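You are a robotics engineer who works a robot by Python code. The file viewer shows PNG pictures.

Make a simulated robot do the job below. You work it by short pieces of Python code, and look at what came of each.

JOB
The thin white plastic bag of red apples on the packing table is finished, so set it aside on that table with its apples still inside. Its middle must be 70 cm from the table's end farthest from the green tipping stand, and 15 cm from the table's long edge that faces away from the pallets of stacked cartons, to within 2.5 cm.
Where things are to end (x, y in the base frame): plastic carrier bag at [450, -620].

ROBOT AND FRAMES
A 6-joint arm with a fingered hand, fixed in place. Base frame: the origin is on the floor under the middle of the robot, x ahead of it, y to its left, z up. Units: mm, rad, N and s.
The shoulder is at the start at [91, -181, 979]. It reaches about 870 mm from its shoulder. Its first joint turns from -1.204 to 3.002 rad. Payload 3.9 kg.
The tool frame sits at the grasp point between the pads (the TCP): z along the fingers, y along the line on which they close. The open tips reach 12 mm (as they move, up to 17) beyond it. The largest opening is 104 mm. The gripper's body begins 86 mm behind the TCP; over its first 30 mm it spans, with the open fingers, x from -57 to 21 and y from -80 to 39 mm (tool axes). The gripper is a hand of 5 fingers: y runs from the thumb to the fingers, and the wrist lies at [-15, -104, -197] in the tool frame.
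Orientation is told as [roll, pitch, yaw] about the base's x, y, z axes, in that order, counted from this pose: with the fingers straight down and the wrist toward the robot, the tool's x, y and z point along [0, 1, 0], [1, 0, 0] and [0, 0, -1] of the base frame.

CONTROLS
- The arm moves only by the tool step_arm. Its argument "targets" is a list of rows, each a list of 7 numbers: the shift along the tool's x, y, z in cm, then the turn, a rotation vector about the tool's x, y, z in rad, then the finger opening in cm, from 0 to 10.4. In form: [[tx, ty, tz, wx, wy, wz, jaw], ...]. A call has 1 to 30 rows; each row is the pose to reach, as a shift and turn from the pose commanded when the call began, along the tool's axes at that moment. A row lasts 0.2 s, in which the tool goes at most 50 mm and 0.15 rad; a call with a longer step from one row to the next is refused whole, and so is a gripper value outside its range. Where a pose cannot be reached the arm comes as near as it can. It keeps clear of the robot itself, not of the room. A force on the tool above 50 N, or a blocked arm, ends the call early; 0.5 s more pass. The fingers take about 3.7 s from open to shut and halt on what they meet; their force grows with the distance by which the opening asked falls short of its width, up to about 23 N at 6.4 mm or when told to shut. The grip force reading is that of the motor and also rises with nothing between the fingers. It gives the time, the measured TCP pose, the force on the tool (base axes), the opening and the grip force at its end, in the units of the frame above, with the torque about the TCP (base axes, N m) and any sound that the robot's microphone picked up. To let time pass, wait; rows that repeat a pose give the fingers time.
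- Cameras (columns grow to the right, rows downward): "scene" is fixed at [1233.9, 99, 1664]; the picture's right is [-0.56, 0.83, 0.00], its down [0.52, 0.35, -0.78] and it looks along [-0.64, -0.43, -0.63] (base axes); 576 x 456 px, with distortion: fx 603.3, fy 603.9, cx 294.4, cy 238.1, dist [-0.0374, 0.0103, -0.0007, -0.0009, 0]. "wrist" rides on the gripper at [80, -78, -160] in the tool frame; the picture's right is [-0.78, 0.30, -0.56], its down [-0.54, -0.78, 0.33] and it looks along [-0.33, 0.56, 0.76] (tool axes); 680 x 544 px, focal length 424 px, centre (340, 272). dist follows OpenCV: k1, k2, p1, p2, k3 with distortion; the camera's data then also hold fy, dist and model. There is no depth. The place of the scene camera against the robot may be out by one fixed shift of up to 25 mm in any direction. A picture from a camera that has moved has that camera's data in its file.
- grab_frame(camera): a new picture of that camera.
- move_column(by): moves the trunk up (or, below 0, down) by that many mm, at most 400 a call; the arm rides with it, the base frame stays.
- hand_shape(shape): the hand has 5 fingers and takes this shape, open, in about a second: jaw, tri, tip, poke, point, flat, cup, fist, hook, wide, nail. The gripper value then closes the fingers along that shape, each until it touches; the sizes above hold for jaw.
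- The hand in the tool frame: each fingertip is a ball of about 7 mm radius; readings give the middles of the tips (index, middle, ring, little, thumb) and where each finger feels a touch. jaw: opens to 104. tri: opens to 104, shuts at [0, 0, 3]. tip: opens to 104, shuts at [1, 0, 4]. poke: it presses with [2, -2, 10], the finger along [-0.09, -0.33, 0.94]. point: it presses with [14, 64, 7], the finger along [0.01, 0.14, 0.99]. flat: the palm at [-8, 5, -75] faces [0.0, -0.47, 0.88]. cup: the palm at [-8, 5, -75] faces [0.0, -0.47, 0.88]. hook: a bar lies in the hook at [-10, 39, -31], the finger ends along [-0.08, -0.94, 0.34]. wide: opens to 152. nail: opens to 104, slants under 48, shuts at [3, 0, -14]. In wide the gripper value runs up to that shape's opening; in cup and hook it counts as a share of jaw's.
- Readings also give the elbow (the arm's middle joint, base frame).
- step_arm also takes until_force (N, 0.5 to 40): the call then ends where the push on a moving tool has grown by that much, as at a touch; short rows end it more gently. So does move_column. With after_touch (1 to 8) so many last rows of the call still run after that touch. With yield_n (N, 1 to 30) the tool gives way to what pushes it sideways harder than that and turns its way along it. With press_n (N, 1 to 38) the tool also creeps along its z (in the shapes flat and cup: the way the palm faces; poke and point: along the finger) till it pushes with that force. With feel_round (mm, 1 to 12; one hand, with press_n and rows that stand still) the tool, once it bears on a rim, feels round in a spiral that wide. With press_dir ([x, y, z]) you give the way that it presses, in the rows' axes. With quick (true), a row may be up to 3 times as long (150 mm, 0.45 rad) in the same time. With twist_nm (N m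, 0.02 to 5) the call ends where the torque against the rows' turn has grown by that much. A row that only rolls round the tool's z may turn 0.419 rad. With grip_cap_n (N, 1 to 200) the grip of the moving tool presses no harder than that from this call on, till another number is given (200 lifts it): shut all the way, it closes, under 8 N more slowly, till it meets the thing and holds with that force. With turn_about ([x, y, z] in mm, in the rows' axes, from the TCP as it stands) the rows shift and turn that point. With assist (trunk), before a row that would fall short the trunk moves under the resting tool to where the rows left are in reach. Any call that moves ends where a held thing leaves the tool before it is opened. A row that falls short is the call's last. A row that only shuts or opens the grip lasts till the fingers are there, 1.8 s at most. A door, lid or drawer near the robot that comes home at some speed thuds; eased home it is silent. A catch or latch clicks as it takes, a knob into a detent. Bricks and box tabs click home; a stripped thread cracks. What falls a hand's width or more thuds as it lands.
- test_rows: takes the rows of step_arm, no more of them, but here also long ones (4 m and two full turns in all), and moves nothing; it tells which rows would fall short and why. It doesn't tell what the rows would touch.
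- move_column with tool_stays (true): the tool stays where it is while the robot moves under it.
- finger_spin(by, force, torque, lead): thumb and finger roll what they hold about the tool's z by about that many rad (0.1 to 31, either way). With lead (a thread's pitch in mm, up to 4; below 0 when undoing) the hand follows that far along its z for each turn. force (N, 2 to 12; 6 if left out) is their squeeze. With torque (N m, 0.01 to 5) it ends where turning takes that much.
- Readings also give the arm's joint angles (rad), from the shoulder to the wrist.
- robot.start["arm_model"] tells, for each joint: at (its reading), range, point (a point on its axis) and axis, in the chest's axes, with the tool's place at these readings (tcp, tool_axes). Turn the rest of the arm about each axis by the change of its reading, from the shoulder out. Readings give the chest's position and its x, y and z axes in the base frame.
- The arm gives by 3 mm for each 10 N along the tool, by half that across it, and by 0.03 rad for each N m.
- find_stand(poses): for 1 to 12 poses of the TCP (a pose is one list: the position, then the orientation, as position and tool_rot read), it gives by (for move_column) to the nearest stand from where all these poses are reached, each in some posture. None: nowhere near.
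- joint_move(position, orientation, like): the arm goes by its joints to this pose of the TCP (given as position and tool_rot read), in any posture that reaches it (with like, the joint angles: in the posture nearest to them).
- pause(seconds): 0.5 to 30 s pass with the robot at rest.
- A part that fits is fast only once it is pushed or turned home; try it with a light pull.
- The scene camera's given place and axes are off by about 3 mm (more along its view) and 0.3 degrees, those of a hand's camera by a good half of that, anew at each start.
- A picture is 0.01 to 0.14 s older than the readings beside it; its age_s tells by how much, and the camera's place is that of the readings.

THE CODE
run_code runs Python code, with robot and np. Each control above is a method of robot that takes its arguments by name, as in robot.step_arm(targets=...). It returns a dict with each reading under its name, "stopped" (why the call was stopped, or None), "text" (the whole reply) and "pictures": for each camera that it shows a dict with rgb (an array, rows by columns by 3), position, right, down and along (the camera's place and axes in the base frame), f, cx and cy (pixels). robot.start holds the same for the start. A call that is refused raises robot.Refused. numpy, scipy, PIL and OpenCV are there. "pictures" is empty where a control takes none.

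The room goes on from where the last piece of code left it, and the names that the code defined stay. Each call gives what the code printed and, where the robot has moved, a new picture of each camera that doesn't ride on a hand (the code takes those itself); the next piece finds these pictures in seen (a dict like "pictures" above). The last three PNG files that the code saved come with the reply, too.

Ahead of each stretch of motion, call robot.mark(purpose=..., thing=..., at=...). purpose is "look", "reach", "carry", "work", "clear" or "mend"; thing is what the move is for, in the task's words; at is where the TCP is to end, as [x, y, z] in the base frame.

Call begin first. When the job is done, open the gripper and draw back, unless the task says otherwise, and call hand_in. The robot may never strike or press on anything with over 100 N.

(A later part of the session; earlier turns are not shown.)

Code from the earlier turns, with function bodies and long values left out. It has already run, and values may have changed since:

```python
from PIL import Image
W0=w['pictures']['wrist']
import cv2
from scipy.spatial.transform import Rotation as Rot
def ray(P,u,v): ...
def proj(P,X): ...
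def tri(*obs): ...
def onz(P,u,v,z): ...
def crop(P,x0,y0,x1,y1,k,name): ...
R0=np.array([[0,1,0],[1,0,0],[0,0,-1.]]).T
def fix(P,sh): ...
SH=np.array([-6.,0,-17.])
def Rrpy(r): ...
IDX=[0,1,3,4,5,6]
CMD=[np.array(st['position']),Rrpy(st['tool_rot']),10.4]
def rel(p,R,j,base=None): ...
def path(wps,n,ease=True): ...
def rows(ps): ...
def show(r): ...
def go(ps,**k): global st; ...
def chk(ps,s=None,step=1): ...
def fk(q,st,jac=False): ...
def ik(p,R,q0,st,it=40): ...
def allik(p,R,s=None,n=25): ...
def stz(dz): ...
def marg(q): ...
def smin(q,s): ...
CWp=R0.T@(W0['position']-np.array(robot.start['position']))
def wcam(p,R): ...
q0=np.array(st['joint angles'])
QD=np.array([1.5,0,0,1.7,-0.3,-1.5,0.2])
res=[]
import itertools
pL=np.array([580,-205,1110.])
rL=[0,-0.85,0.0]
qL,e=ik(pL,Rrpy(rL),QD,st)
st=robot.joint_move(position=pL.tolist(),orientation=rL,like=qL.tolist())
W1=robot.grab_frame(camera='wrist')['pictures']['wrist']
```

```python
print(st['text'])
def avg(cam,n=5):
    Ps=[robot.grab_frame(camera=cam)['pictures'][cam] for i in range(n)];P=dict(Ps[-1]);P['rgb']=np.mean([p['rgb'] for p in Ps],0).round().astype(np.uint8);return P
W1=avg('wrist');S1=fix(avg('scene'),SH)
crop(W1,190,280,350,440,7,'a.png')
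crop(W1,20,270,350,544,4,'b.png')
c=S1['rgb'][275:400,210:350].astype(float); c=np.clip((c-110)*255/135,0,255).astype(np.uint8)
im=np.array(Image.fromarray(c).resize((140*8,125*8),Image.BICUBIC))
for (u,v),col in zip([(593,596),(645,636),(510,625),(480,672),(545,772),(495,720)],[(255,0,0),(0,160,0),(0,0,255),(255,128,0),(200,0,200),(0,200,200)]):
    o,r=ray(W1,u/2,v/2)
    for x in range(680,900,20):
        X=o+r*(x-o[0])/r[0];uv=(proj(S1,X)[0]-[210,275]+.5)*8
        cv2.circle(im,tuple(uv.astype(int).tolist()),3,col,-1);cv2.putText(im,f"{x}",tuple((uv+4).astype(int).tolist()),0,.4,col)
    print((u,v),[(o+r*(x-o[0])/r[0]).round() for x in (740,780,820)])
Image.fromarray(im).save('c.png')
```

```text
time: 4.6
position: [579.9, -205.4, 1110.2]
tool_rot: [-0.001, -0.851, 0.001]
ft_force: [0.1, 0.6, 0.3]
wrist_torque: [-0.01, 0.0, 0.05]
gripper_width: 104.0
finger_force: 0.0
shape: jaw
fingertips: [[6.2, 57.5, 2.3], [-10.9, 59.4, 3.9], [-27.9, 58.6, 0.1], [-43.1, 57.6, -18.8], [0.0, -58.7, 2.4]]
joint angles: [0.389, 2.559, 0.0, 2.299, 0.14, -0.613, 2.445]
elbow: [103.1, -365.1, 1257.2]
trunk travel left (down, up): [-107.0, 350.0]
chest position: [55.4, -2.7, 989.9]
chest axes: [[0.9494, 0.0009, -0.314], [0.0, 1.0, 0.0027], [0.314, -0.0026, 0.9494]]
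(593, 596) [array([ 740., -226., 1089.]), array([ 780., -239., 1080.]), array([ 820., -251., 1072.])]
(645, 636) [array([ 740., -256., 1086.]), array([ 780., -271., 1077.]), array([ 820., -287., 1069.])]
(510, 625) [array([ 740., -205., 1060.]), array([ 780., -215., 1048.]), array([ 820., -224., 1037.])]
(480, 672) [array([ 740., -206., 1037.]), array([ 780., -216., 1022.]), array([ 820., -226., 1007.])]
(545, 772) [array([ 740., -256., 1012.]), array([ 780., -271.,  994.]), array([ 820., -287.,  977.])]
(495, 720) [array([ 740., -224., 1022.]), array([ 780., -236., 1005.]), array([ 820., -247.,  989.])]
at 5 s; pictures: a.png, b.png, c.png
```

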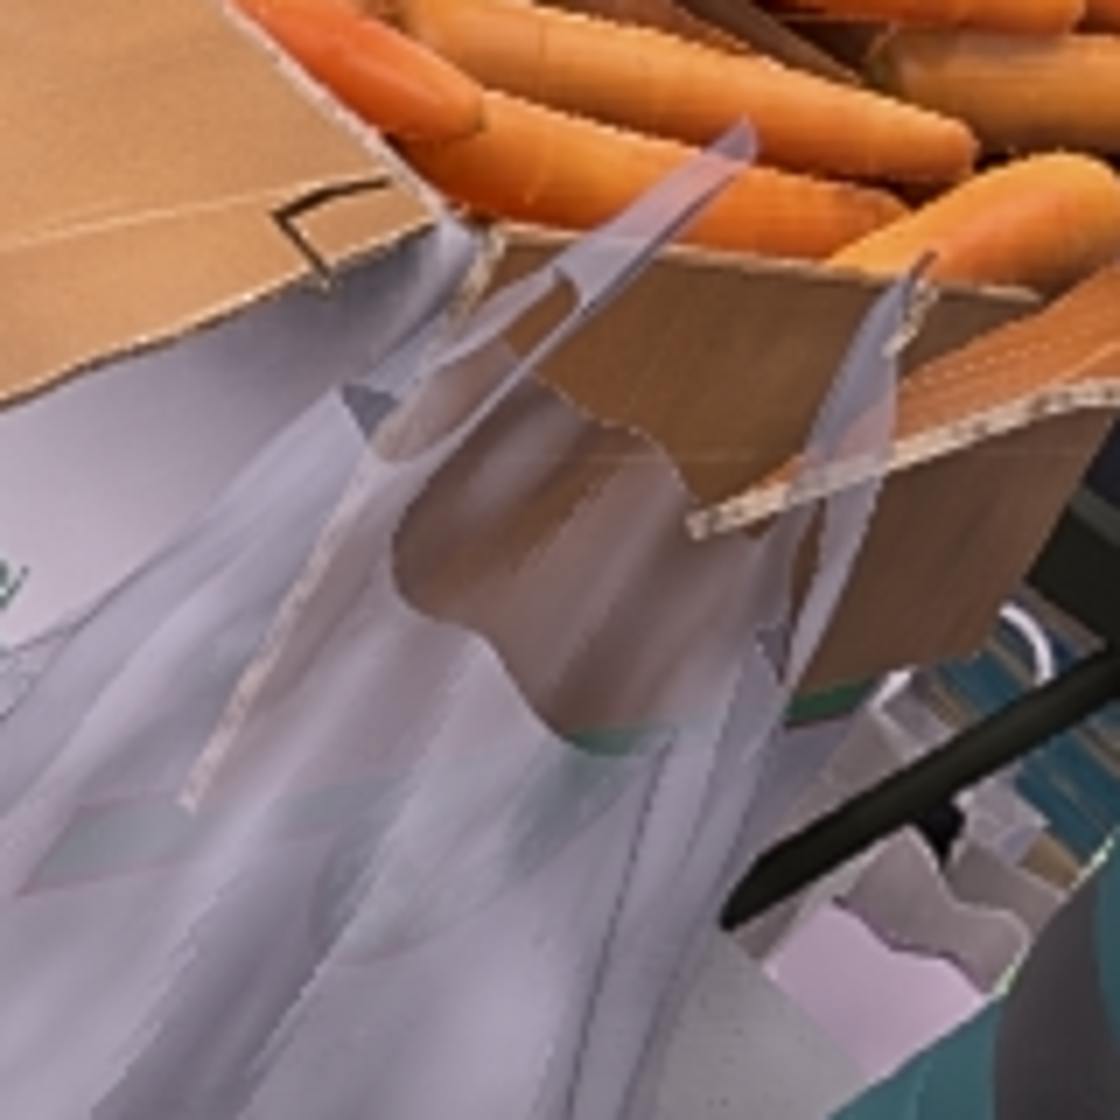

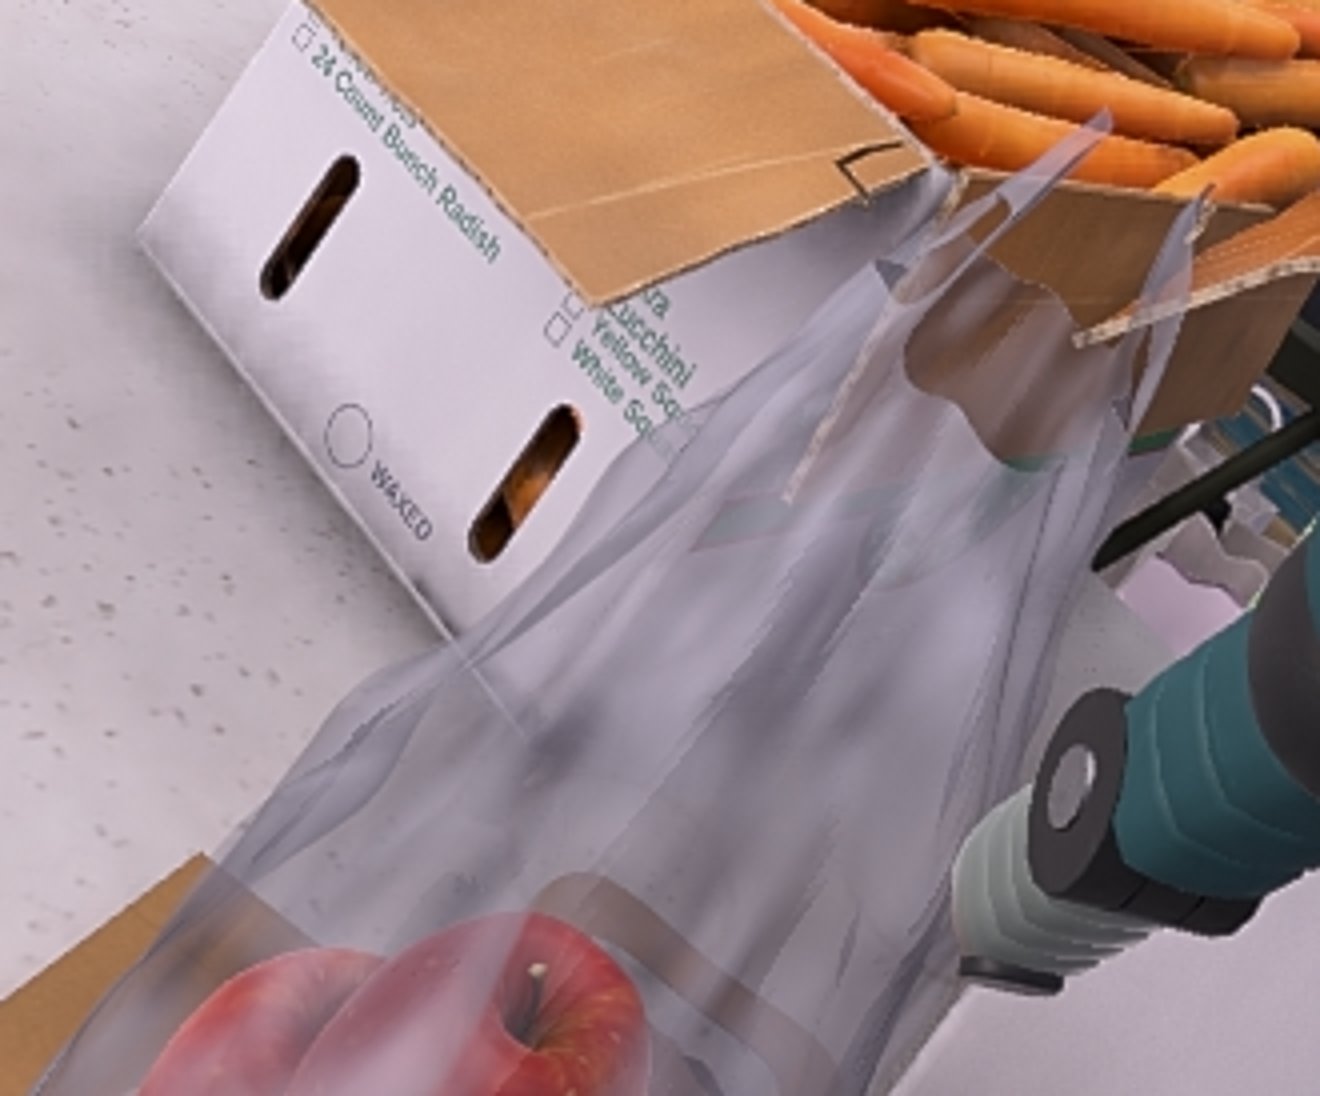

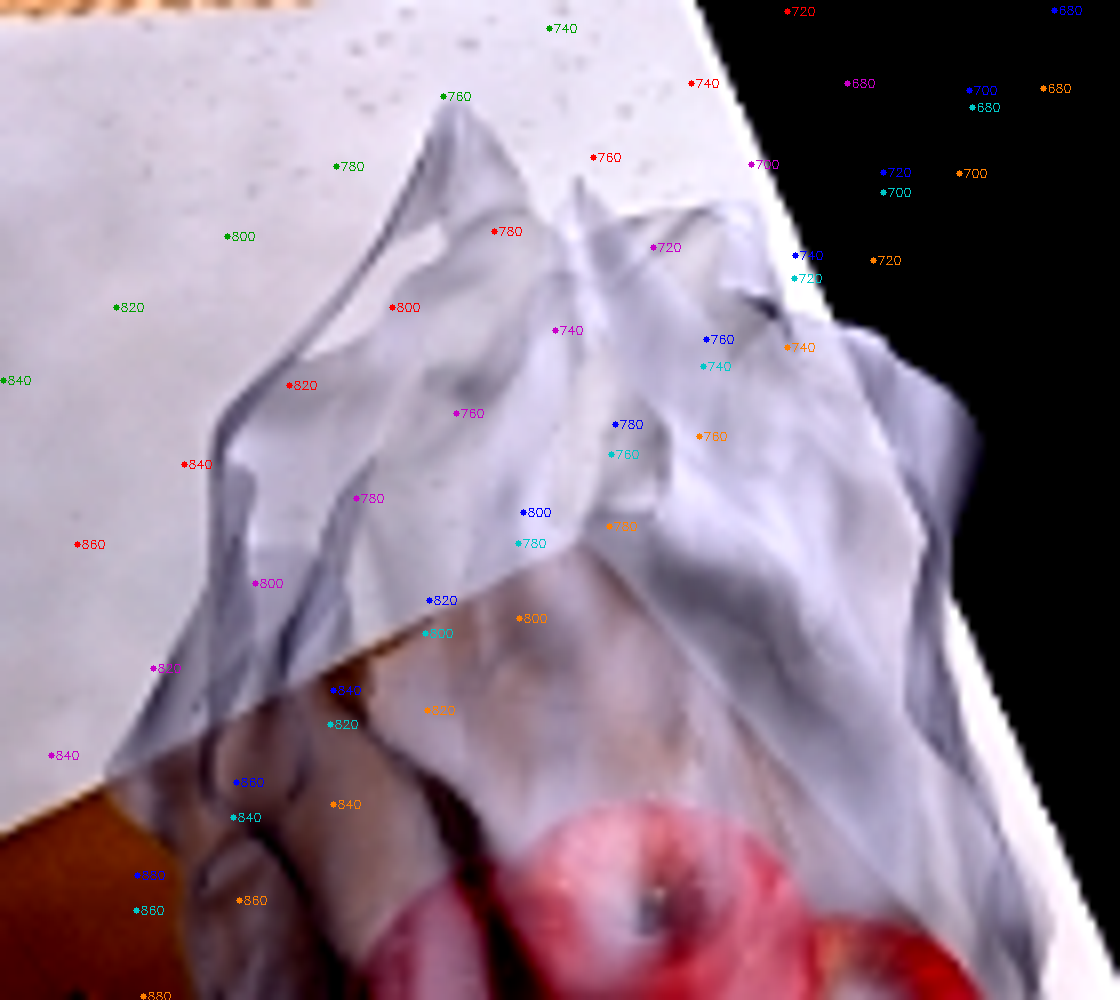

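```python
def w7(u,v): return (W1,190+u/7-.5,280+v/7-.5)
def s8(u,v): return (S1,210+u/8-.5,275+v/8-.5)
print('A',tri(w7(745,118),s8(578,175)),'B',tri(w7(932,255),s8(455,100)))
print('stem',tri((W1,20+537/4-.5,270+970/4-.5),(W0,170+543/5-.5,198/5-.5),s8(657,890)))
print('carrot flap corner',tri((W1,167.5,346),(S1,267,445)),'carrot box corner',tri((W1,254,311),(S1,170,436)))
print('flap2 corner',tri(w7(690,525),(S1,184,379)))
def Rg(a,psi,rho=0):
    y=np.array([0,-1.,0]);z=np.array([np.cos(a),0,-np.sin(a)]);R=np.c_[np.cross(y,z),y,z]
    return Rot.from_euler('xz',[rho,psi]).as_matrix()@R
for p,psis in (([762,-249,1045],(-0.2,0,0.2,0.4,.6)),([460,-630,1045],(-1.4,-1.1,-.8,-.5,-.2,0.1))):
  for a in (0,0.3,.6,.9,1.2):
    for psi in psis:
        print(p[0],a,psi,[list(map(float,q[IDX].round(2))) for q in allik(p,Rg(a,psi),n=30)])
```

```text
A (array([ 764.8, -232.5, 1084.3]), [0.2, 0.2]) B (array([ 759.9, -261.6, 1082.9]), [0.9, 0.9])
stem (array([ 737.4, -236.2,  860.3]), [0.8, 1.0, 0.4])
carrot flap corner (array([ 880.2, -178.8,  933.4]), [0.5, 0.5]) carrot box corner (array([ 967.2, -258.4,  995.1]), [1.3, 1.3])
flap2 corner (array([ 890.4, -306.3,  991.5]), [0.2, 0.2])
762 0 -0.2 [[1.27, -0.24, 1.31, -1.3, -1.09, 2.34], [1.24, -0.11, 1.71, 2.12, 1.23, -1.18]]
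762 0 0 [[1.2, 0.04, 1.8, 2.48, 1.21, -1.27], [1.22, -0.2, 1.47, -1.02, -1.0, 2.11]]
762 0 0.2 [[1.19, -0.14, 1.6, -0.68, -0.98, 1.89]]
762 0 0.4 [[1.17, -0.03, 1.7, -0.32, -1.0, 1.73]]
762 0 0.6 [[1.17, 0.48, 1.65, -2.75, 0.93, -1.49], [1.17, 0.1, 1.74, 0.04, -1.02, 1.62]]
762 0.3 -0.2 [[1.42, -0.25, 1.25, -1.13, -1.35, 2.03], [1.39, -0.09, 1.63, 2.22, 1.51, -1.43]]
762 0.3 0 [[1.35, 0.04, 1.72, 2.54, 1.5, -1.51], [1.37, -0.21, 1.42, -0.89, -1.3, 1.82]]
762 0.3 0.2 [[1.34, -0.14, 1.55, -0.61, -1.3, 1.64]]
762 0.3 0.4 [[1.33, -0.04, 1.64, -0.3, -1.33, 1.51]]
762 0.3 0.6 [[1.33, 0.09, 1.68, 0.02, -1.35, 1.43], [1.33, 0.45, 1.59, -2.77, 1.27, -1.71]]
762 0.6 -0.2 [[1.57, -0.06, 1.44, 2.26, 1.76, -1.59], [1.6, -0.22, 1.06, -1.0, -1.6, 1.86]]
762 0.6 0 [[1.55, -0.19, 1.24, -0.83, -1.56, 1.66], [1.53, 0.04, 1.54, 2.52, 1.74, -1.7]]
762 0.6 0.2 [[1.51, 0.15, 1.57, 2.81, 1.71, -1.77], [1.52, -0.13, 1.37, -0.6, -1.55, 1.48]]
762 0.6 0.4 [[1.5, -0.05, 1.46, -0.35, -1.57, 1.34]]
762 0.6 0.6 [[1.5, 0.05, 1.51, -0.08, -1.59, 1.24]]
762 0.9 -0.2 [[1.83, -0.18, 0.72, -0.87, -1.77, 1.79], [1.79, -0.04, 1.09, 2.3, 1.92, -1.68]]
762 0.9 0 [[1.73, 0.03, 1.24, 2.48, 1.89, -1.83], [1.76, -0.16, 0.93, -0.77, -1.73, 1.57]]
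762 0.9 0.2 [[1.71, -0.12, 1.08, -0.62, -1.72, 1.38], [1.69, 0.11, 1.31, 2.7, 1.86, -1.95]]
762 0.9 0.4 [[1.69, -0.07, 1.18, -0.43, -1.72, 1.21]]
762 0.9 0.6 [[1.68, -0.0, 1.24, -0.22, -1.72, 1.07]]
762 1.2 -0.2 []
762 1.2 0 [[2.02, 0.02, 0.68, 2.46, 1.91, -1.86], [2.1, -0.13, 0.26, -0.67, -1.73, 1.61]]
762 1.2 0.2 [[1.92, 0.06, 0.89, 2.57, 1.91, -2.06], [1.96, -0.12, 0.59, -0.62, -1.77, 1.34]]
762 1.2 0.4 [[1.88, 0.11, 0.99, 2.73, 1.88, -2.22], [1.9, -0.09, 0.76, -0.51, -1.76, 1.13]]
762 1.2 0.6 [[1.87, -0.05, 0.87, -0.38, -1.76, 0.95]]
460 0 -1.4 [[1.11, 0.77, 1.75, 1.93, 1.97, -1.03], [1.15, 0.63, 1.34, -1.24, -1.81, 2.48], [-0.28, 2.52, 1.34, -1.98, 1.87, 0.43]]
460 0 -1.1 [[0.95, 0.78, 1.66, -0.91, -1.77, 2.43], [-0.04, 2.37, 1.66, -2.26, 1.8, 0.43]]
460 0 -0.8 []
460 0 -0.5 []
460 0 -0.2 []
460 0 0.1 []
460 0.3 -1.4 [[1.32, 0.6, 1.28, -1.15, -1.93, 2.24], [-0.19, 2.52, 1.27, -1.81, 1.8, 0.15], [-0.14, 2.42, 1.7, 1.35, -1.92, -2.59]]
460 0.3 -1.1 [[1.15, 0.72, 1.61, -0.84, -1.9, 2.12], [0.1, 2.12, 1.94, 0.91, -1.95, -2.78]]
460 0.3 -0.8 [[0.88, 1.05, 1.91, -0.29, -1.94, 2.3], [0.49, 1.56, 2.03, 0.26, -1.96, 2.89], [0.46, 2.03, 1.83, -2.42, 1.7, -0.17]]
460 0.3 -0.5 []
460 0.3 -0.2 []
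460 0.3 0.1 []
460 0.6 -1.4 [[-0.16, 2.5, 1.11, -1.62, 1.79, -0.17], [-0.11, 2.48, 1.56, 1.59, -1.82, -2.88]]
460 0.6 -1.1 [[0.13, 2.27, 1.82, 1.26, -1.8, -3.0]]
460 0.6 -0.8 [[0.42, 1.9, 1.97, 0.85, -1.87, 2.94], [0.37, 2.19, 1.62, -2.05, 1.59, -0.41]]
460 0.6 -0.5 []
460 0.6 -0.2 []
460 0.6 0.1 []
460 0.9 -1.4 [[-0.21, 2.49, 0.85, -1.44, 1.85, -0.51]]
460 0.9 -1.1 [[0.02, 2.42, 1.14, -1.58, 1.69, -0.59], [0.07, 2.39, 1.6, 1.59, -1.72, 2.97]]
460 0.9 -0.8 [[0.3, 2.19, 1.78, 1.32, -1.7, 2.78], [0.25, 2.3, 1.35, -1.74, 1.57, -0.74]]
460 0.9 -0.5 [[0.51, 2.11, 1.48, -1.9, 1.52, -1.0], [0.58, 1.88, 1.88, 1.03, -1.75, 2.44]]
460 0.9 -0.2 []
460 0.9 0.1 []
460 1.2 -1.4 [[-0.32, 2.55, 0.91, 2.06, -1.91, 2.66], [-0.41, 2.49, 0.41, -1.26, 2.0, -0.94]]
460 1.2 -1.1 [[-0.09, 2.48, 1.26, 1.88, -1.75, 2.59]]
460 1.2 -0.8 [[0.05, 2.37, 1.03, -1.48, 1.66, -1.1], [0.11, 2.38, 1.48, 1.69, -1.65, 2.46]]
460 1.2 -0.5 [[0.24, 2.28, 1.18, -1.58, 1.54, -1.3], [0.3, 2.23, 1.63, 1.5, -1.6, 2.25]]
460 1.2 -0.2 [[0.42, 2.15, 1.26, -1.66, 1.45, -1.56], [0.49, 2.05, 1.7, 1.35, -1.57, 1.97]]
460 1.2 0.1 [[0.69, 1.87, 1.71, 1.26, -1.56, 1.63], [0.6, 2.01, 1.28, -1.69, 1.4, -1.89]]
at 5 s; pictures: none, as the robot has not moved
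```

```python
def Rm(a,psi,rho=0):
    y=np.array([0,1.,0]);z=np.array([np.cos(a),0,-np.sin(a)]);R=np.c_[np.cross(y,z),y,z]
    return Rot.from_euler('xz',[rho,psi]).as_matrix()@R
for p,psis in (([762,-247,1045],(-.4,-0.2,0,0.2,0.4)),([460,-630,1045],(-2.1,-1.8,-1.5,-1.2,-.9,-.6,-.3))):
  for a in (0,0.3,.6,.9,1.2):
    for psi in psis:
        print(p[0],a,psi,[(list(map(float,q[IDX].round(2))),round(smin(q,st))) for q in allik(p,Rm(a,psi),n=30) if q[5]<0])
```

```text
762 0 -0.4 [([1.23, 0.09, 1.8, 0.35, -1.15, -1.66], 91)]
762 0 -0.2 [([1.24, 0.26, 1.79, 0.72, -1.15, -1.72], 86)]
762 0 0 [([1.27, 0.39, 1.7, 1.09, -1.14, -1.85], 81)]
762 0 0.2 [([1.34, 0.48, 1.53, 1.42, -1.21, -2.04], 78)]
762 0 0.4 [([1.46, 0.5, 1.27, 1.65, -1.38, -2.25], 68)]
762 0.3 -0.4 [([1.4, 0.1, 1.68, 0.36, -1.44, -1.47], 97)]
762 0.3 -0.2 [([1.41, 0.23, 1.66, 0.69, -1.45, -1.54], 97)]
762 0.3 0 [([1.45, 0.34, 1.56, 0.99, -1.45, -1.66], 98)]
762 0.3 0.2 [([1.52, 0.41, 1.39, 1.25, -1.51, -1.84], 82)]
762 0.3 0.4 [([1.65, 0.43, 1.12, 1.42, -1.63, -2.05], 60)]
762 0.6 -0.4 [([1.59, 0.11, 1.46, 0.41, -1.66, -1.32], 105)]
762 0.6 -0.2 [([1.61, 0.21, 1.42, 0.68, -1.68, -1.42], 98)]
762 0.6 0 [([1.66, 0.28, 1.3, 0.91, -1.7, -1.56], 82)]
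762 0.6 0.2 [([1.76, 0.32, 1.09, 1.08, -1.76, -1.75], 62)]
762 0.6 0.4 [([1.94, 0.33, 0.7, 1.14, -1.82, -2.03], 28), ([2.28, 0.3, 0.03, 0.98, -1.67, -2.34], 26)]
762 0.9 -0.4 [([1.79, 0.13, 1.13, 0.48, -1.78, -1.22], 76)]
762 0.9 -0.2 [([1.85, 0.18, 1.02, 0.66, -1.8, -1.37], 62)]
762 0.9 0 [([1.95, 0.22, 0.8, 0.79, -1.82, -1.57], 40)]
762 0.9 0.2 []
762 0.9 0.4 []
762 1.2 -0.4 []
762 1.2 -0.2 []
762 1.2 0 []
762 1.2 0.2 []
762 1.2 0.4 []
460 0 -2.1 [([0.02, 2.08, 1.89, 0.48, -1.75, 0.45], 62), ([1.07, 0.71, 1.64, -0.78, -1.53, -0.8], 83)]
460 0 -1.8 [([0.74, 1.1, 1.95, -0.27, -1.55, -0.56], 22), ([0.42, 1.51, 2.0, -0.01, -1.59, -0.12], 20)]
460 0 -1.5 []
460 0 -1.2 []
460 0 -0.9 []
460 0 -0.6 []
460 0 -0.3 []
460 0.3 -2.1 [([1.25, 0.68, 1.6, -0.64, -1.7, -0.76], 82), ([0.14, 2.13, 1.88, 0.76, -1.62, 0.54], 66)]
460 0.3 -1.8 [([1.02, 0.98, 1.89, -0.12, -1.73, -0.65], 35), ([0.5, 1.66, 2.0, 0.4, -1.6, 0.06], 32)]
460 0.3 -1.5 []
460 0.3 -1.2 []
460 0.3 -0.9 []
460 0.3 -0.6 []
460 0.3 -0.3 []
460 0.6 -2.1 [([1.41, 0.7, 1.54, -0.46, -1.86, -0.67], 77), ([0.26, 2.14, 1.82, 1.01, -1.49, 0.56], 66)]
460 0.6 -1.8 [([1.24, 0.94, 1.79, 0.04, -1.89, -0.61], 39), ([0.58, 1.79, 1.93, 0.78, -1.51, 0.17], 39)]
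460 0.6 -1.5 []
460 0.6 -1.2 []
460 0.6 -0.9 []
460 0.6 -0.6 []
460 0.6 -0.3 []
460 0.9 -2.1 [([0.36, 2.14, 1.73, 1.25, -1.38, 0.55], 61), ([1.54, 0.75, 1.47, -0.24, -1.99, -0.52], 67)]
460 0.9 -1.8 [([1.43, 0.94, 1.65, 0.22, -2.01, -0.51], 41), ([0.61, 1.9, 1.8, 1.15, -1.38, 0.21], 44)]
460 0.9 -1.5 [([1.09, 1.43, 1.79, 0.97, -1.67, -0.31], 1), ([1.04, 1.49, 1.79, 1.02, -1.62, -0.28], 4)]
460 0.9 -1.2 []
460 0.9 -0.9 []
460 0.9 -0.6 [([1.31, 1.47, 1.39, 1.66, -1.7, -1.26], 13), ([0.92, 1.77, 1.36, 2.04, -1.39, -1.35], 12)]
460 0.9 -0.3 [([0.33, 2.09, 0.89, 2.8, -1.5, -2.01], 26)]
460 1.2 -2.1 [([0.45, 2.11, 1.62, 1.48, -1.3, 0.5], 53)]
460 1.2 -1.8 [([0.59, 2.0, 1.62, 1.53, -1.27, 0.16], 44)]
460 1.2 -1.5 [([0.67, 1.95, 1.56, 1.69, -1.24, -0.22], 35)]
460 1.2 -1.2 [([0.63, 1.99, 1.41, 2.0, -1.21, -0.65], 32)]
460 1.2 -0.9 [([0.44, 2.1, 1.15, 2.43, -1.28, -1.17], 32)]
460 1.2 -0.6 [([0.11, 2.22, 0.75, 2.85, -1.54, -1.66], 27)]
460 1.2 -0.3 []
at 5 s; pictures: none, as the robot has not moved
```

```python
def rpy(R): return Rot.from_matrix(R@R0.T).as_euler('xyz').tolist()
QG=np.array([1.35,-0.15,0,1.5,-0.7,-1.3,1.7])
def probe(p,R,qs=QG):
    p=np.array(p,float);q,e=ik(p,R,qs,st)
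    return q[IDX].round(2).tolist(),round(e,1),'n',len(allik(p,R)),'by',robot.find_stand(poses=[p.tolist()+rpy(R)]).get('by')
for p,a,psi in [([762,-247,1045],.3,0),([762,-247,1045],.5,0),([762,-247,1100],.3,0),([660,-240,1100],.3,0.1),([660,-240,1100],.3,0.3),([630,-240,1100],.2,0.3),([620,-240,1100],.3,0.3),([600,-240,1100],.1,0.3),([680,-245,1120],.4,0.1),([620,-330,1090],.2,-.2),([530,-450,1090],.2,-.6),([460,-630,1090],.2,-1.1),([460,-630,1045],.2,-1.1),([460,-630,1020],.1,-1.1),([460,-630,1020],0,-1.1),([460,-630,1020],0.3,-1.1)]:
    print(p,a,psi,probe(p,Rg(a,psi)))
q0=np.array(st['joint angles'])
for p,a,psi in [([650,-245,1100],.25,0.2)]:
    q1,e=ik(np.array(p,float),Rg(a,psi),QG,st)
    for s in np.linspace(0,1,11):
        pp,RR,pts=fk(q0+(q1-q0)*s,st);print('   ',pp.round(),'elb',pts[3].round(),'wr',pts[5].round(),'tips',(np.array(st['fingertips'])[[0,3,4]]@RR.T+pp).round().tolist())
    print(robot.test_rows(targets=[rel(np.array(p,float),Rg(a,psi),10.4)])['text'])
```

```text
[762, -247, 1045] 0.3 0 ([1.37, -0.21, 1.42, -0.9, -1.3, 1.83], np.float64(0.1), 'n', 2, 'by', 0.0)
[762, -247, 1045] 0.5 0 ([1.49, -0.2, 1.31, -0.85, -1.48, 1.7], np.float64(0.0), 'n', 2, 'by', 0.0)
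[762, -247, 1100] 0.3 0 ([1.51, -0.2, 1.34, -0.87, -1.36, 1.79], np.float64(0.0), 'n', 2, 'by', 0.0)
[660, -240, 1100] 0.3 0.1 ([1.39, -0.28, 1.83, -0.82, -1.56, 1.46], np.float64(0.0), 'n', 2, 'by', 0.0)
[660, -240, 1100] 0.3 0.3 ([1.39, -0.16, 1.93, -0.52, -1.65, 1.39], np.float64(0.0), 'n', 1, 'by', 0.0)
[630, -240, 1100] 0.2 0.3 ([1.32, -0.19, 2.08, -0.53, -1.63, 1.39], np.float64(0.0), 'n', 1, 'by', 0.0)
[620, -240, 1100] 0.3 0.3 ([1.38, -0.19, 2.06, -0.55, -1.75, 1.31], np.float64(0.0), 'n', 1, 'by', 0.0)
[600, -240, 1100] 0.1 0.3 ([1.26, -0.23, 2.21, -0.54, -1.6, 1.39], np.float64(0.0), 'n', 1, 'by', 0.0)
[680, -245, 1120] 0.4 0.1 ([1.52, -0.22, 1.66, -0.78, -1.65, 1.46], np.float64(0.0), 'n', 2, 'by', 0.0)
[620, -330, 1090] 0.2 -0.2 ([1.3, -0.12, 1.89, -0.96, -1.52, 1.63], np.float64(0.0), 'n', 2, 'by', 0.0)
[530, -450, 1090] 0.2 -0.6 ([1.27, 0.21, 1.93, -1.03, -1.71, 1.73], np.float64(0.0), 'n', 1, 'by', 0.0)
[460, -630, 1090] 0.2 -1.1 ([1.24, 0.7, 1.58, -0.92, -1.81, 2.1], np.float64(0.0), 'n', 3, 'by', 0.0)
[460, -630, 1045] 0.2 -1.1 ([1.08, 0.74, 1.64, -0.86, -1.86, 2.22], np.float64(0.0), 'n', 3, 'by', 0.0)
[460, -630, 1020] 0.1 -1.1 ([0.93, 0.77, 1.67, -0.86, -1.83, 2.39], np.float64(0.0), 'n', 2, 'by', 0.0)
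[460, -630, 1020] 0 -1.1 ([0.87, 0.78, 1.67, -0.89, -1.78, 2.5], np.float64(0.1), 'n', 2, 'by', 0.0)
[460, -630, 1020] 0.3 -1.1 ([1.07, 0.73, 1.64, -0.81, -1.92, 2.19], np.float64(0.0), 'n', 3, 'by', 0.0)
    [ 579. -202. 1112.] elb [ 103. -362. 1257.] wr [ 362. -216. 1164.] tips [[619.0, -195.0, 1154.0], [603.0, -245.0, 1168.0], [542.0, -202.0, 1066.0]]
    [ 571. -254. 1177.] elb [  86. -431. 1197.] wr [ 348. -264. 1177.] tips [[600.0, -254.0, 1227.0], [581.0, -303.0, 1231.0], [545.0, -247.0, 1124.0]]
    [ 556. -314. 1221.] elb [  85. -481. 1121.] wr [ 337. -308. 1176.] tips [[575.0, -322.0, 1275.0], [552.0, -371.0, 1269.0], [542.0, -299.0, 1165.0]]
    [ 541. -376. 1240.] elb [ 103. -507. 1037.] wr [ 333. -343. 1163.] tips [[549.0, -393.0, 1295.0], [525.0, -438.0, 1278.0], [537.0, -352.0, 1186.0]]
    [ 531. -430. 1236.] elb [ 137. -509.  956.] wr [ 338. -366. 1143.] tips [[532.0, -456.0, 1287.0], [507.0, -495.0, 1260.0], [536.0, -397.0, 1187.0]]
    [ 534. -467. 1212.] elb [ 186. -485.  885.] wr [ 353. -374. 1120.] tips [[529.0, -503.0, 1257.0], [504.0, -534.0, 1221.0], [545.0, -427.0, 1170.0]]
    [ 550. -481. 1177.] elb [ 242. -438.  832.] wr [ 375. -365. 1101.] tips [[543.0, -525.0, 1214.0], [517.0, -548.0, 1172.0], [563.0, -434.0, 1144.0]]
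    [ 578. -465. 1140.] elb [ 299. -371.  801.] wr [ 400. -339. 1090.] tips [[571.0, -515.0, 1168.0], [546.0, -530.0, 1124.0], [590.0, -413.0, 1116.0]]
    [ 610. -419. 1111.] elb [ 346. -290.  794.] wr [ 423. -298. 1092.] tips [[608.0, -473.0, 1130.0], [581.0, -482.0, 1085.0], [618.0, -362.0, 1096.0]]
    [ 638. -343. 1097.] elb [ 377. -200.  809.] wr [ 438. -244. 1107.] tips [[643.0, -400.0, 1108.0], [614.0, -406.0, 1064.0], [638.0, -285.0, 1090.0]]
    [ 650. -245. 1100.] elb [ 386. -108.  841.] wr [ 438. -181. 1134.] tips [[665.0, -301.0, 1105.0], [633.0, -307.0, 1063.0], [641.0, -187.0, 1099.0]]
would fall short: row 1 (row 1: joint 2 at its end (1 is at the shoulder); short by 64.0 mm and 1.204 rad; another posture of the arm reaches the last pose; with assist the robot looks for a place from which the rows are in reach)
fingertips at the last pose, as now bent (base frame): [[666.0, -301.0, 1105.0], [663.0, -303.0, 1088.0], [655.0, -304.0, 1073.0], [633.0, -307.0, 1063.0], [640.0, -187.0, 1100.0]]
at 5 s; pictures: scene
```

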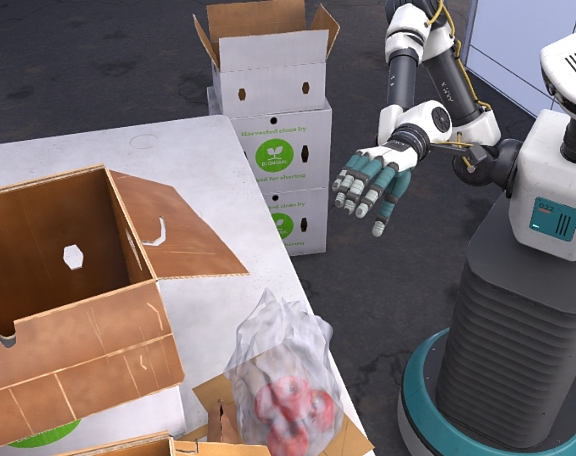

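```python
FA=tri((S1,249,273),(W0,416,1))[0];FB=tri((S1,173.7,186.7),(W0,538.7,215.7))[0];FC=tri((S1,105.7,165.7),(W0,623,172))[0];FD=onz(S1,157,279,FC[2]-5)
print(FA,FB,FC,FD)
FA=onz(S1,249,273,1025);print(FA)
FL=np.array([(FA*(1-s)+FB*s)*(1-t)+(FD*(1-s)+FC*s)*t for s in np.linspace(0,1,25) for t in np.linspace(0,1,8)])
BG=np.array([[765,-232,1084],[760,-262,1083],[720,-215,1030],[720,-280,1030],[700,-180,980],[660,-230,900]])
HP=np.array(st['fingertips']+[[80,-78,-160],[-58,40,-90],[-58,-80,-100],[0,74,-40],[-45,70,-50]],float)
def seg(p,a,b):
    t=np.clip((p-a)@(b-a)/((b-a)@(b-a)),0,1);return np.linalg.norm(p-a-t*(b-a))
res=[]
for x,y,z,a,psi,rho in itertools.product((620,650,680),(-320,-280,-245),(1120,1160,1200),(0.1,0.3,.5),(0,.2,.4),(0,-.4,-.8)):
    p=np.array([x,y,z],float);R=Rg(a,psi,rho);q1,e=ik(p,R,QG,st)
    if e>.5 or marg(q1)<.15: continue
    dv=0;cf=cb=1e9
    for s in np.linspace(0,1,13):
        pp,RR,pts=fk(q0+(q1-q0)*s,st);dv=max(dv,seg(pp,pL,p));H=HP@RR.T+pp
        cf=min(cf,np.linalg.norm(H[:,None]-FL,axis=2).min());cb=min(cb,np.linalg.norm(H[:,None]-BG,axis=2).min())
    res.append((round(dv),round(cf),round(cb),x,y,z,a,psi,rho,q1[IDX].round(2).tolist()))
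res.sort()
for rho in (0,-.4,-.8):
  for r in [r for r in res if r[1]>70 and r[8]==rho][:14]: print(r)
print(Rg(.3,0,-.8)[:,1])
```

```text
[ 708.2 -338.5 1034.1] [ 586.5 -600.9 1018.5] [ 675.  -665.7 1087.3] [ 831.1 -394.5 1082.3]
[ 702.5 -337.5 1025. ]
(161, 79, 139, 620, -320, 1120, 0.1, 0.4, 0, [1.25, 0.34, 2.17, 0.04, -1.63, 1.71])
(181, 111, 159, 620, -320, 1160, 0.1, 0.4, 0, [1.39, 0.3, 2.09, 0.03, -1.69, 1.65])
(183, 86, 143, 620, -320, 1120, 0.1, 0.2, 0, [1.3, 0.1, 2.1, -0.36, -1.61, 1.59])
(191, 89, 115, 620, -280, 1120, 0.1, 0.4, 0, [1.29, 0.11, 2.17, -0.15, -1.66, 1.57])
(197, 92, 134, 620, -320, 1120, 0.1, 0, 0, [1.32, -0.06, 2.0, -0.7, -1.52, 1.58])
(200, 117, 159, 620, -320, 1160, 0.1, 0.2, 0, [1.43, 0.09, 2.03, -0.36, -1.67, 1.55])
(205, 140, 159, 620, -320, 1200, 0.1, 0.4, 0, [1.53, 0.27, 2.0, 0.01, -1.74, 1.6])
(206, 94, 125, 620, -280, 1120, 0.1, 0.2, 0, [1.32, -0.09, 2.09, -0.53, -1.58, 1.49])
(206, 99, 148, 650, -320, 1160, 0.1, 0.4, 0, [1.41, 0.26, 1.99, -0.01, -1.6, 1.63])
(207, 83, 144, 620, -320, 1120, 0.3, 0.4, 0, [1.4, 0.29, 2.08, 0.02, -1.84, 1.53])
(211, 113, 141, 620, -280, 1160, 0.1, 0.4, 0, [1.43, 0.1, 2.09, -0.16, -1.72, 1.55])
(213, 122, 158, 620, -320, 1160, 0.1, 0, 0, [1.44, -0.06, 1.93, -0.7, -1.57, 1.55])
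(216, 98, 132, 620, -280, 1120, 0.1, 0, 0, [1.32, -0.23, 1.98, -0.85, -1.46, 1.54])
(218, 90, 103, 620, -245, 1120, 0.1, 0.4, 0, [1.31, -0.08, 2.16, -0.32, -1.65, 1.47])
(114, 95, 137, 620, -320, 1120, 0.1, 0.4, -0.4, [1.09, 0.4, 2.2, 0.01, -1.27, 1.48])
(131, 131, 159, 620, -320, 1160, 0.1, 0.4, -0.4, [1.24, 0.37, 2.15, 0.02, -1.36, 1.41])
(136, 102, 128, 620, -320, 1120, 0.1, 0.2, -0.4, [1.15, 0.15, 2.15, -0.35, -1.3, 1.34])
(142, 103, 131, 620, -280, 1120, 0.1, 0.4, -0.4, [1.15, 0.16, 2.21, -0.14, -1.33, 1.31])
(144, 83, 112, 650, -320, 1120, 0.1, 0.4, -0.4, [1.14, 0.34, 2.09, -0.02, -1.2, 1.43])
(150, 136, 153, 620, -320, 1160, 0.1, 0.2, -0.4, [1.29, 0.13, 2.1, -0.34, -1.37, 1.29])
(151, 111, 119, 620, -320, 1120, 0.1, 0, -0.4, [1.18, -0.03, 2.05, -0.69, -1.22, 1.32])
(153, 165, 159, 620, -320, 1200, 0.1, 0.4, -0.4, [1.39, 0.33, 2.08, 0.03, -1.43, 1.35])
(157, 112, 128, 620, -280, 1120, 0.1, 0.2, -0.4, [1.18, -0.07, 2.15, -0.5, -1.27, 1.22])
(158, 102, 137, 620, -320, 1120, 0.3, 0.4, -0.4, [1.25, 0.28, 2.16, -0.08, -1.53, 1.25])
(159, 119, 139, 650, -320, 1160, 0.1, 0.4, -0.4, [1.27, 0.31, 2.04, -0.01, -1.28, 1.37])
(161, 88, 104, 650, -320, 1120, 0.1, 0.2, -0.4, [1.18, 0.13, 2.04, -0.37, -1.21, 1.36])
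(161, 136, 159, 620, -280, 1160, 0.1, 0.4, -0.4, [1.28, 0.14, 2.16, -0.13, -1.41, 1.27])
(164, 140, 145, 620, -320, 1160, 0.1, 0, -0.4, [1.31, -0.03, 2.0, -0.68, -1.29, 1.27])
(77, 120, 123, 620, -320, 1120, 0.1, 0.4, -0.8, [0.94, 0.53, 2.17, 0.01, -0.87, 1.3])
(87, 144, 144, 620, -320, 1160, 0.1, 0.4, -0.8, [1.09, 0.49, 2.15, 0.07, -0.98, 1.21])
(94, 117, 116, 620, -320, 1120, 0.1, 0.2, -0.8, [1.01, 0.27, 2.16, -0.28, -0.97, 1.14])
(99, 126, 126, 620, -280, 1120, 0.1, 0.4, -0.8, [1.01, 0.28, 2.22, -0.05, -0.97, 1.09])
(105, 136, 137, 620, -320, 1160, 0.1, 0.2, -0.8, [1.15, 0.25, 2.13, -0.23, -1.06, 1.06])
(107, 121, 123, 620, -320, 1120, 0.3, 0.4, -0.8, [1.08, 0.36, 2.19, -0.08, -1.15, 1.04])
(107, 166, 159, 620, -320, 1200, 0.1, 0.4, -0.8, [1.24, 0.45, 2.1, 0.12, -1.07, 1.12])
(109, 101, 96, 650, -320, 1120, 0.1, 0.4, -0.8, [1.01, 0.44, 2.07, 0.01, -0.83, 1.2])
(110, 108, 109, 620, -320, 1120, 0.1, 0, -0.8, [1.06, 0.07, 2.09, -0.6, -0.95, 1.08])
(114, 124, 119, 620, -280, 1120, 0.1, 0.2, -0.8, [1.05, 0.04, 2.18, -0.37, -0.98, 0.96])
(115, 147, 146, 620, -280, 1160, 0.1, 0.4, -0.8, [1.15, 0.26, 2.18, -0.02, -1.07, 1.04])
(118, 123, 121, 650, -320, 1160, 0.1, 0.4, -0.8, [1.14, 0.41, 2.04, 0.06, -0.92, 1.13])
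(121, 129, 131, 620, -320, 1160, 0.1, 0, -0.8, [1.19, 0.06, 2.06, -0.56, -1.03, 1.0])
(122, 139, 143, 620, -320, 1160, 0.3, 0.4, -0.8, [1.22, 0.33, 2.15, -0.05, -1.24, 0.97])
[ 0.         -0.69670671  0.71735609]
at 5 s; pictures: none, as the robot has not moved
```

```python
p2=np.array([620,-275,1120.]);R2=Rg(0.15,0.25,-0.5)
q2,e=ik(p2,R2,QG,st);print(q2.round(2),e,'up family error',ik(p2,R2,q0,st)[1],[q.round(2) for q in allik(p2,R2,n=50)])
print(proj(wcam(p2,R2),[[765,-232,1084],[760,-262,1083],[762,-247,1020]]).round())
robot.mark(purpose='reach',thing='plastic bag of red apples',at=p2.tolist())
try:
    st=robot.joint_move(position=p2.tolist(),orientation=rpy(R2),like=q2.tolist());show(st)
    CMD[:]=[p2,R2,10.4]
    W2=avg('wrist');Image.fromarray(W2['rgb']).resize((1360,1088),Image.LANCZOS).save('w2.png')
except robot.Refused as ex: print(ex)
```

```text
[ 1.17 -0.05  0.    2.17 -0.43 -1.26  1.1 ] 0.00037389971327326057 up family error 103.84152083366106 [array([ 1.17, -0.05,  0.  ,  2.17, -0.43, -1.26,  1.1 ]), array([ 0.11,  2.5 ,  0.  ,  2.27,  0.08, -1.25, -2.75])]
[[209. 422.]
 [248. 398.]
 [272. 483.]]
it found no way there; nothing moved
at 5 s; pictures: scene
```

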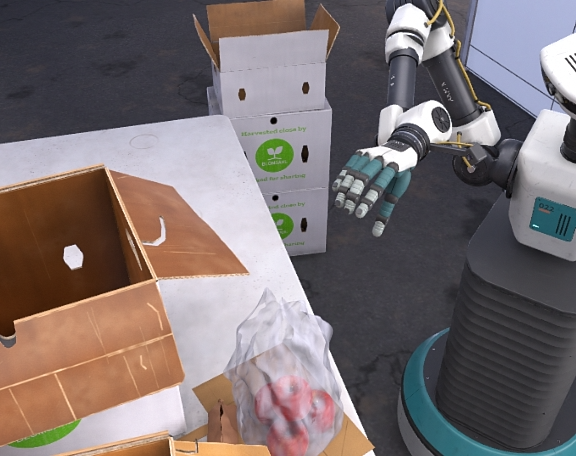

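```python
for s in np.linspace(0,1,11):
    pp,RR,pts=fk(q0+(q2-q0)*s,st);print('   ',pp.round(),round(np.linalg.norm(pp-(pL+(p2-pL)*s))),'elb',pts[3].round(),'wr',pts[5].round(),'cam',(pp+RR@CWp).round())
print(robot.test_rows(targets=[rel(p2,R2,10.4)])['text'])
print(robot.find_stand(poses=[p2.tolist()+rpy(R2)])['text'], rpy(R2))
```

```text
[ 579. -202. 1112.] 4 elb [ 103. -362. 1257.] wr [ 362. -216. 1164.] cam [ 408. -123. 1156.]
    [ 571. -242. 1155.] 55 elb [  89. -427. 1201.] wr [ 349. -258. 1170.] cam [ 395. -165. 1178.]
    [ 561. -284. 1185.] 101 elb [  88. -476. 1131.] wr [ 338. -295. 1166.] cam [ 385. -205. 1188.]
    [ 552. -326. 1200.] 139 elb [ 101. -504. 1052.] wr [ 333. -324. 1152.] cam [ 380. -239. 1189.]
    [ 546. -363. 1202.] 165 elb [ 127. -511.  973.] wr [ 334. -344. 1133.] cam [ 380. -266. 1184.]
    [ 547. -390. 1192.] 177 elb [ 165. -495.  900.] wr [ 341. -353. 1112.] cam [ 386. -283. 1175.]
    [ 554. -403. 1175.] 174 elb [ 211. -458.  840.] wr [ 354. -349. 1092.] cam [ 398. -290. 1165.]
    [ 569. -399. 1154.] 155 elb [ 260. -402.  796.] wr [ 369. -334. 1077.] cam [ 414. -284. 1157.]
    [ 587. -376. 1135.] 119 elb [ 305. -331.  772.] wr [ 385. -307. 1070.] cam [ 430. -266. 1154.]
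    [ 606. -335. 1123.] 67 elb [ 341. -250.  769.] wr [ 398. -271. 1071.] cam [ 444. -237. 1158.]
    [ 620. -275. 1120.] 0 elb [ 362. -164.  784.] wr [ 404. -228. 1083.] cam [ 451. -197. 1171.]
would fall short: row 1 (row 1: joint 6 at its end (1 is at the shoulder); short by 34.0 mm and 0.506 rad; another posture of the arm reaches the last pose; with assist the robot looks for a place from which the rows are in reach)
fingertips at the last pose, as now bent (base frame): [[636.0, -321.0, 1153.0], [636.0, -330.0, 1138.0], [632.0, -339.0, 1124.0], [613.0, -348.0, 1112.0], [609.0, -224.0, 1091.0]]
by: 0.0 [1.4207963267948966, -0.5, -1.3207963267948966]
at 5 s; pictures: scene
```

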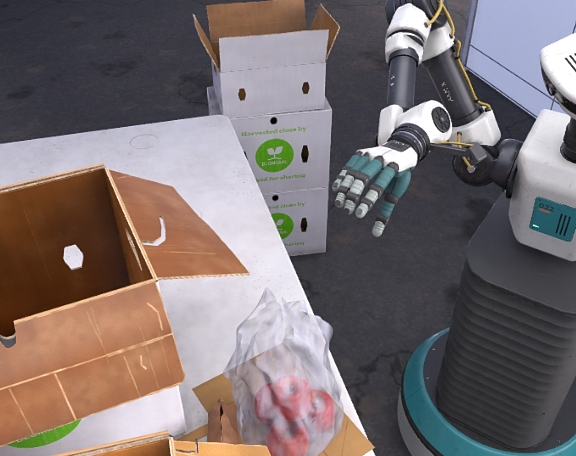

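```python
res=[]
for x,y,z,a,psi,rho in itertools.product((620,650,680),(-290,-250),(1120,1160,1200),(0.1,0.3,.5),(0,.2,.4),(-.5,-.8,-1.1)):
    p=np.array([x,y,z],float);R=Rg(a,psi,rho);q1,e=ik(p,R,QG,st)
    if e>.5 or marg(q1)<.25: continue
    dv=0;cf=cb=ez=1e9
    for s in np.linspace(0,1,13):
        pp,RR,pts=fk(q0+(q1-q0)*s,st);dv=max(dv,np.linalg.norm(pp-(pL+(p-pL)*s)));H=HP@RR.T+pp;ez=min(ez,pts[3][2])
        cf=min(cf,np.linalg.norm(H[:,None]-FL,axis=2).min());cb=min(cb,np.linalg.norm(H[:,None]-BG,axis=2).min())
    if cf>90 and cb>90: res.append((round(dv),round(cf),round(cb),round(ez),x,y,z,a,psi,rho,q1[IDX].round(2).tolist()))
res.sort()
for rho in (-.5,-.8,-1.1):
  for r in [r for r in res if r[9]==rho][:16]:
    print(r,[round(float(q[1]),1) for q in allik(r[4:7],Rg(*r[7:10]),n=30)])
```

```text
(149, 106, 136, 771, 620, -290, 1120, 0.1, 0.4, -0.5, [1.1, 0.24, 2.22, -0.09, -1.23, 1.3]) [0.2, 2.2]
(166, 114, 125, 764, 620, -250, 1120, 0.1, 0.4, -0.5, [1.14, -0.0, 2.22, -0.23, -1.25, 1.13]) [-0.0, 2.4]
(166, 114, 127, 765, 620, -290, 1120, 0.1, 0.2, -0.5, [1.14, 0.01, 2.16, -0.44, -1.21, 1.18]) [0.0, 2.4]
(169, 93, 111, 776, 650, -290, 1120, 0.1, 0.4, -0.5, [1.13, 0.2, 2.11, -0.11, -1.15, 1.28]) [2.3, 0.2]
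(173, 141, 158, 801, 620, -290, 1160, 0.1, 0.4, -0.5, [1.24, 0.22, 2.17, -0.07, -1.32, 1.25]) [2.3, 0.2, 0.9]
(184, 98, 108, 768, 650, -250, 1120, 0.1, 0.4, -0.5, [1.16, -0.0, 2.11, -0.23, -1.16, 1.15]) [2.5, -0.0]
(184, 99, 102, 770, 650, -290, 1120, 0.1, 0.2, -0.5, [1.16, 0.01, 2.05, -0.45, -1.12, 1.22]) [0.0, 2.5]
(188, 146, 150, 793, 620, -290, 1160, 0.1, 0.2, -0.5, [1.27, 0.0, 2.11, -0.43, -1.28, 1.14]) [2.5, 0.0]
(189, 142, 150, 792, 620, -250, 1160, 0.1, 0.4, -0.5, [1.27, -0.0, 2.17, -0.22, -1.33, 1.11]) [-0.0, 2.5]
(191, 130, 137, 804, 650, -290, 1160, 0.1, 0.4, -0.5, [1.26, 0.19, 2.06, -0.09, -1.23, 1.23]) [2.4, 0.7, 0.2]
(192, 114, 135, 794, 620, -290, 1120, 0.3, 0.4, -0.5, [1.24, 0.12, 2.18, -0.21, -1.46, 1.08]) [0.1, 0.8, 2.3]
(198, 172, 159, 830, 620, -290, 1200, 0.1, 0.4, -0.5, [1.38, 0.2, 2.1, -0.07, -1.38, 1.21]) [0.2, 2.3, 0.8]
(199, 96, 94, 764, 650, -290, 1120, 0.1, 0, -0.5, [1.18, -0.13, 1.94, -0.8, -1.05, 1.29]) [0.4, -0.1]
(200, 137, 142, 785, 620, -290, 1160, 0.1, 0, -0.5, [1.29, -0.15, 2.01, -0.76, -1.18, 1.16]) [-0.1, 0.4]
(205, 128, 130, 795, 650, -290, 1160, 0.1, 0.2, -0.5, [1.29, 0.0, 2.0, -0.44, -1.2, 1.19]) [0.0]
(205, 129, 128, 794, 650, -250, 1160, 0.1, 0.4, -0.5, [1.28, -0.0, 2.06, -0.23, -1.24, 1.13]) [-0.0, 2.6]
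(117, 124, 127, 754, 620, -290, 1120, 0.1, 0.4, -0.8, [0.99, 0.34, 2.21, -0.04, -0.95, 1.14]) [0.3, 2.2]
(133, 122, 120, 750, 620, -290, 1120, 0.1, 0.2, -0.8, [1.05, 0.1, 2.18, -0.34, -0.98, 1.01]) [0.1]
(134, 132, 123, 749, 620, -250, 1120, 0.1, 0.4, -0.8, [1.04, 0.09, 2.23, -0.12, -1.01, 0.95]) [0.1, 2.3]
(138, 147, 146, 785, 620, -290, 1160, 0.1, 0.4, -0.8, [1.13, 0.32, 2.18, 0.01, -1.05, 1.08]) [2.2, 0.3, 0.9]
(139, 106, 100, 760, 650, -290, 1120, 0.1, 0.4, -0.8, [1.04, 0.29, 2.1, -0.04, -0.88, 1.09]) [0.3, 2.3]
(145, 124, 116, 744, 620, -250, 1120, 0.1, 0.2, -0.8, [1.07, -0.13, 2.18, -0.44, -0.96, 0.85]) [-0.1]
(148, 113, 113, 747, 620, -290, 1120, 0.1, 0, -0.8, [1.07, -0.08, 2.09, -0.68, -0.92, 0.99]) [0.5, -0.1]
(152, 125, 126, 771, 620, -290, 1120, 0.3, 0.4, -0.8, [1.12, 0.17, 2.21, -0.17, -1.19, 0.91]) [0.2]
(154, 98, 95, 756, 650, -290, 1120, 0.1, 0.2, -0.8, [1.08, 0.09, 2.06, -0.37, -0.9, 1.03]) [0.1, 2.5]
(154, 110, 96, 754, 650, -250, 1120, 0.1, 0.4, -0.8, [1.07, 0.08, 2.12, -0.13, -0.93, 0.94]) [2.5, 0.1]
(154, 139, 141, 779, 620, -290, 1160, 0.1, 0.2, -0.8, [1.18, 0.09, 2.14, -0.31, -1.07, 0.95]) [0.1, 2.4]
(156, 145, 144, 777, 620, -250, 1160, 0.1, 0.4, -0.8, [1.18, 0.09, 2.2, -0.1, -1.1, 0.92]) [0.1]
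(159, 125, 125, 791, 650, -290, 1160, 0.1, 0.4, -0.8, [1.17, 0.27, 2.07, -0.01, -0.98, 1.04]) [2.3, 0.3, 0.8]
(162, 166, 159, 816, 620, -290, 1200, 0.1, 0.4, -0.8, [1.28, 0.29, 2.13, 0.03, -1.14, 1.03]) [2.3, 0.3, 0.9]
(166, 137, 137, 769, 620, -250, 1160, 0.1, 0.2, -0.8, [1.2, -0.13, 2.14, -0.43, -1.05, 0.82]) [-0.1]
(167, 116, 120, 765, 620, -290, 1120, 0.3, 0.2, -0.8, [1.15, -0.05, 2.14, -0.52, -1.14, 0.82]) [-0.0]
(91, 122, 115, 750, 620, -290, 1120, 0.1, 0.4, -1.1, [0.91, 0.47, 2.17, 0.04, -0.66, 0.98]) [0.5]
(107, 115, 111, 739, 620, -290, 1120, 0.1, 0.2, -1.1, [0.96, 0.23, 2.17, -0.22, -0.77, 0.83]) [0.2]
(110, 129, 115, 739, 620, -250, 1120, 0.1, 0.4, -1.1, [0.96, 0.23, 2.22, 0.03, -0.77, 0.75]) [0.2]
(110, 137, 134, 776, 620, -290, 1160, 0.1, 0.4, -1.1, [1.05, 0.44, 2.16, 0.11, -0.78, 0.9]) [1.0, 0.4]
(117, 118, 115, 751, 620, -290, 1120, 0.3, 0.4, -1.1, [1.0, 0.27, 2.21, -0.1, -0.9, 0.76]) [0.3]
(121, 121, 110, 734, 620, -250, 1120, 0.1, 0.2, -1.1, [1.0, -0.01, 2.2, -0.26, -0.79, 0.62]) [-0.0]
(122, 107, 106, 737, 620, -290, 1120, 0.1, 0, -1.1, [1.0, 0.03, 2.12, -0.52, -0.76, 0.76]) [0.0]
(126, 131, 130, 770, 620, -290, 1160, 0.1, 0.2, -1.1, [1.1, 0.22, 2.16, -0.16, -0.87, 0.76]) [0.2]
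(129, 139, 133, 769, 620, -250, 1160, 0.1, 0.4, -1.1, [1.1, 0.22, 2.2, 0.06, -0.87, 0.72]) [0.2, 2.3, 0.9]
(132, 110, 111, 747, 620, -290, 1120, 0.3, 0.2, -1.1, [1.05, 0.04, 2.16, -0.41, -0.91, 0.64]) [0.0]
(133, 122, 115, 746, 620, -250, 1120, 0.3, 0.4, -1.1, [1.05, 0.03, 2.23, -0.18, -0.95, 0.56]) [0.0]
(133, 158, 159, 806, 620, -290, 1200, 0.1, 0.4, -1.1, [1.19, 0.41, 2.12, 0.17, -0.88, 0.83]) [1.0, 2.2, 0.4]
(134, 115, 111, 781, 650, -290, 1160, 0.1, 0.4, -1.1, [1.1, 0.38, 2.05, 0.13, -0.73, 0.81]) [0.4, 2.3, 0.9]
(138, 133, 134, 783, 620, -290, 1160, 0.3, 0.4, -1.1, [1.14, 0.25, 2.18, -0.06, -1.01, 0.7]) [0.3]
(140, 124, 126, 764, 620, -290, 1160, 0.1, 0, -1.1, [1.13, 0.02, 2.1, -0.47, -0.85, 0.68]) [0.0]
(140, 132, 129, 762, 620, -250, 1160, 0.1, 0.2, -1.1, [1.13, -0.01, 2.17, -0.24, -0.89, 0.58]) [-0.0]
at 5 s; pictures: none, as the robot has not moved
```

```python
def tryjm(cands):
  global st,W2
  for c in cands:
    p2=np.array(c[:3],float);R2=Rg(*c[3:]);q2,e=ik(p2,R2,QG,st)
    robot.mark(purpose='reach',thing='plastic bag of red apples',at=p2.tolist())
    try:
        st=robot.joint_move(position=p2.tolist(),orientation=rpy(R2),like=q2.tolist());print(c);show(st)
        CMD[:]=[p2,R2,10.4]
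        W2=avg('wrist');Image.fromarray(W2['rgb']).resize((1360,1088),Image.LANCZOS).save('w2.png');return True
    except robot.Refused as ex: print(c,q2.round(2),ex)
tryjm([(620,-290,1120,0.1,0.2,-0.8),(620,-290,1160,0.1,0.4,-0.8),(620,-290,1120,0.1,0.4,-0.8),(620,-290,1200,0.1,0.4,-0.8),(620,-290,1160,0.1,0.4,-1.1),(620,-290,1120,0.1,0.4,-1.1),(620,-290,1200,0.1,0.4,-1.1)])
```

```text
(620, -290, 1120, 0.1, 0.2, -0.8) [ 1.05  0.1   0.    2.18 -0.34 -0.98  1.01] it found no way there; nothing moved
(620, -290, 1160, 0.1, 0.4, -0.8) [ 1.13  0.32  0.    2.18  0.01 -1.05  1.08] it found no way there; nothing moved
(620, -290, 1120, 0.1, 0.4, -0.8) [ 0.99  0.34  0.    2.21 -0.04 -0.95  1.14] it found no way there; nothing moved
(620, -290, 1200, 0.1, 0.4, -0.8) [ 1.28  0.29  0.    2.13  0.03 -1.14  1.03] it found no way there; nothing moved
(620, -290, 1160, 0.1, 0.4, -1.1) [ 1.05  0.44  0.    2.16  0.11 -0.78  0.9 ] it found no way there; nothing moved
(620, -290, 1120, 0.1, 0.4, -1.1) [ 0.91  0.47  0.    2.17  0.04 -0.66  0.98] it found no way there; nothing moved
(620, -290, 1200, 0.1, 0.4, -1.1) [ 1.19  0.41  0.    2.12  0.17 -0.88  0.83] it found no way there; nothing moved
at 5 s; pictures: scene
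```

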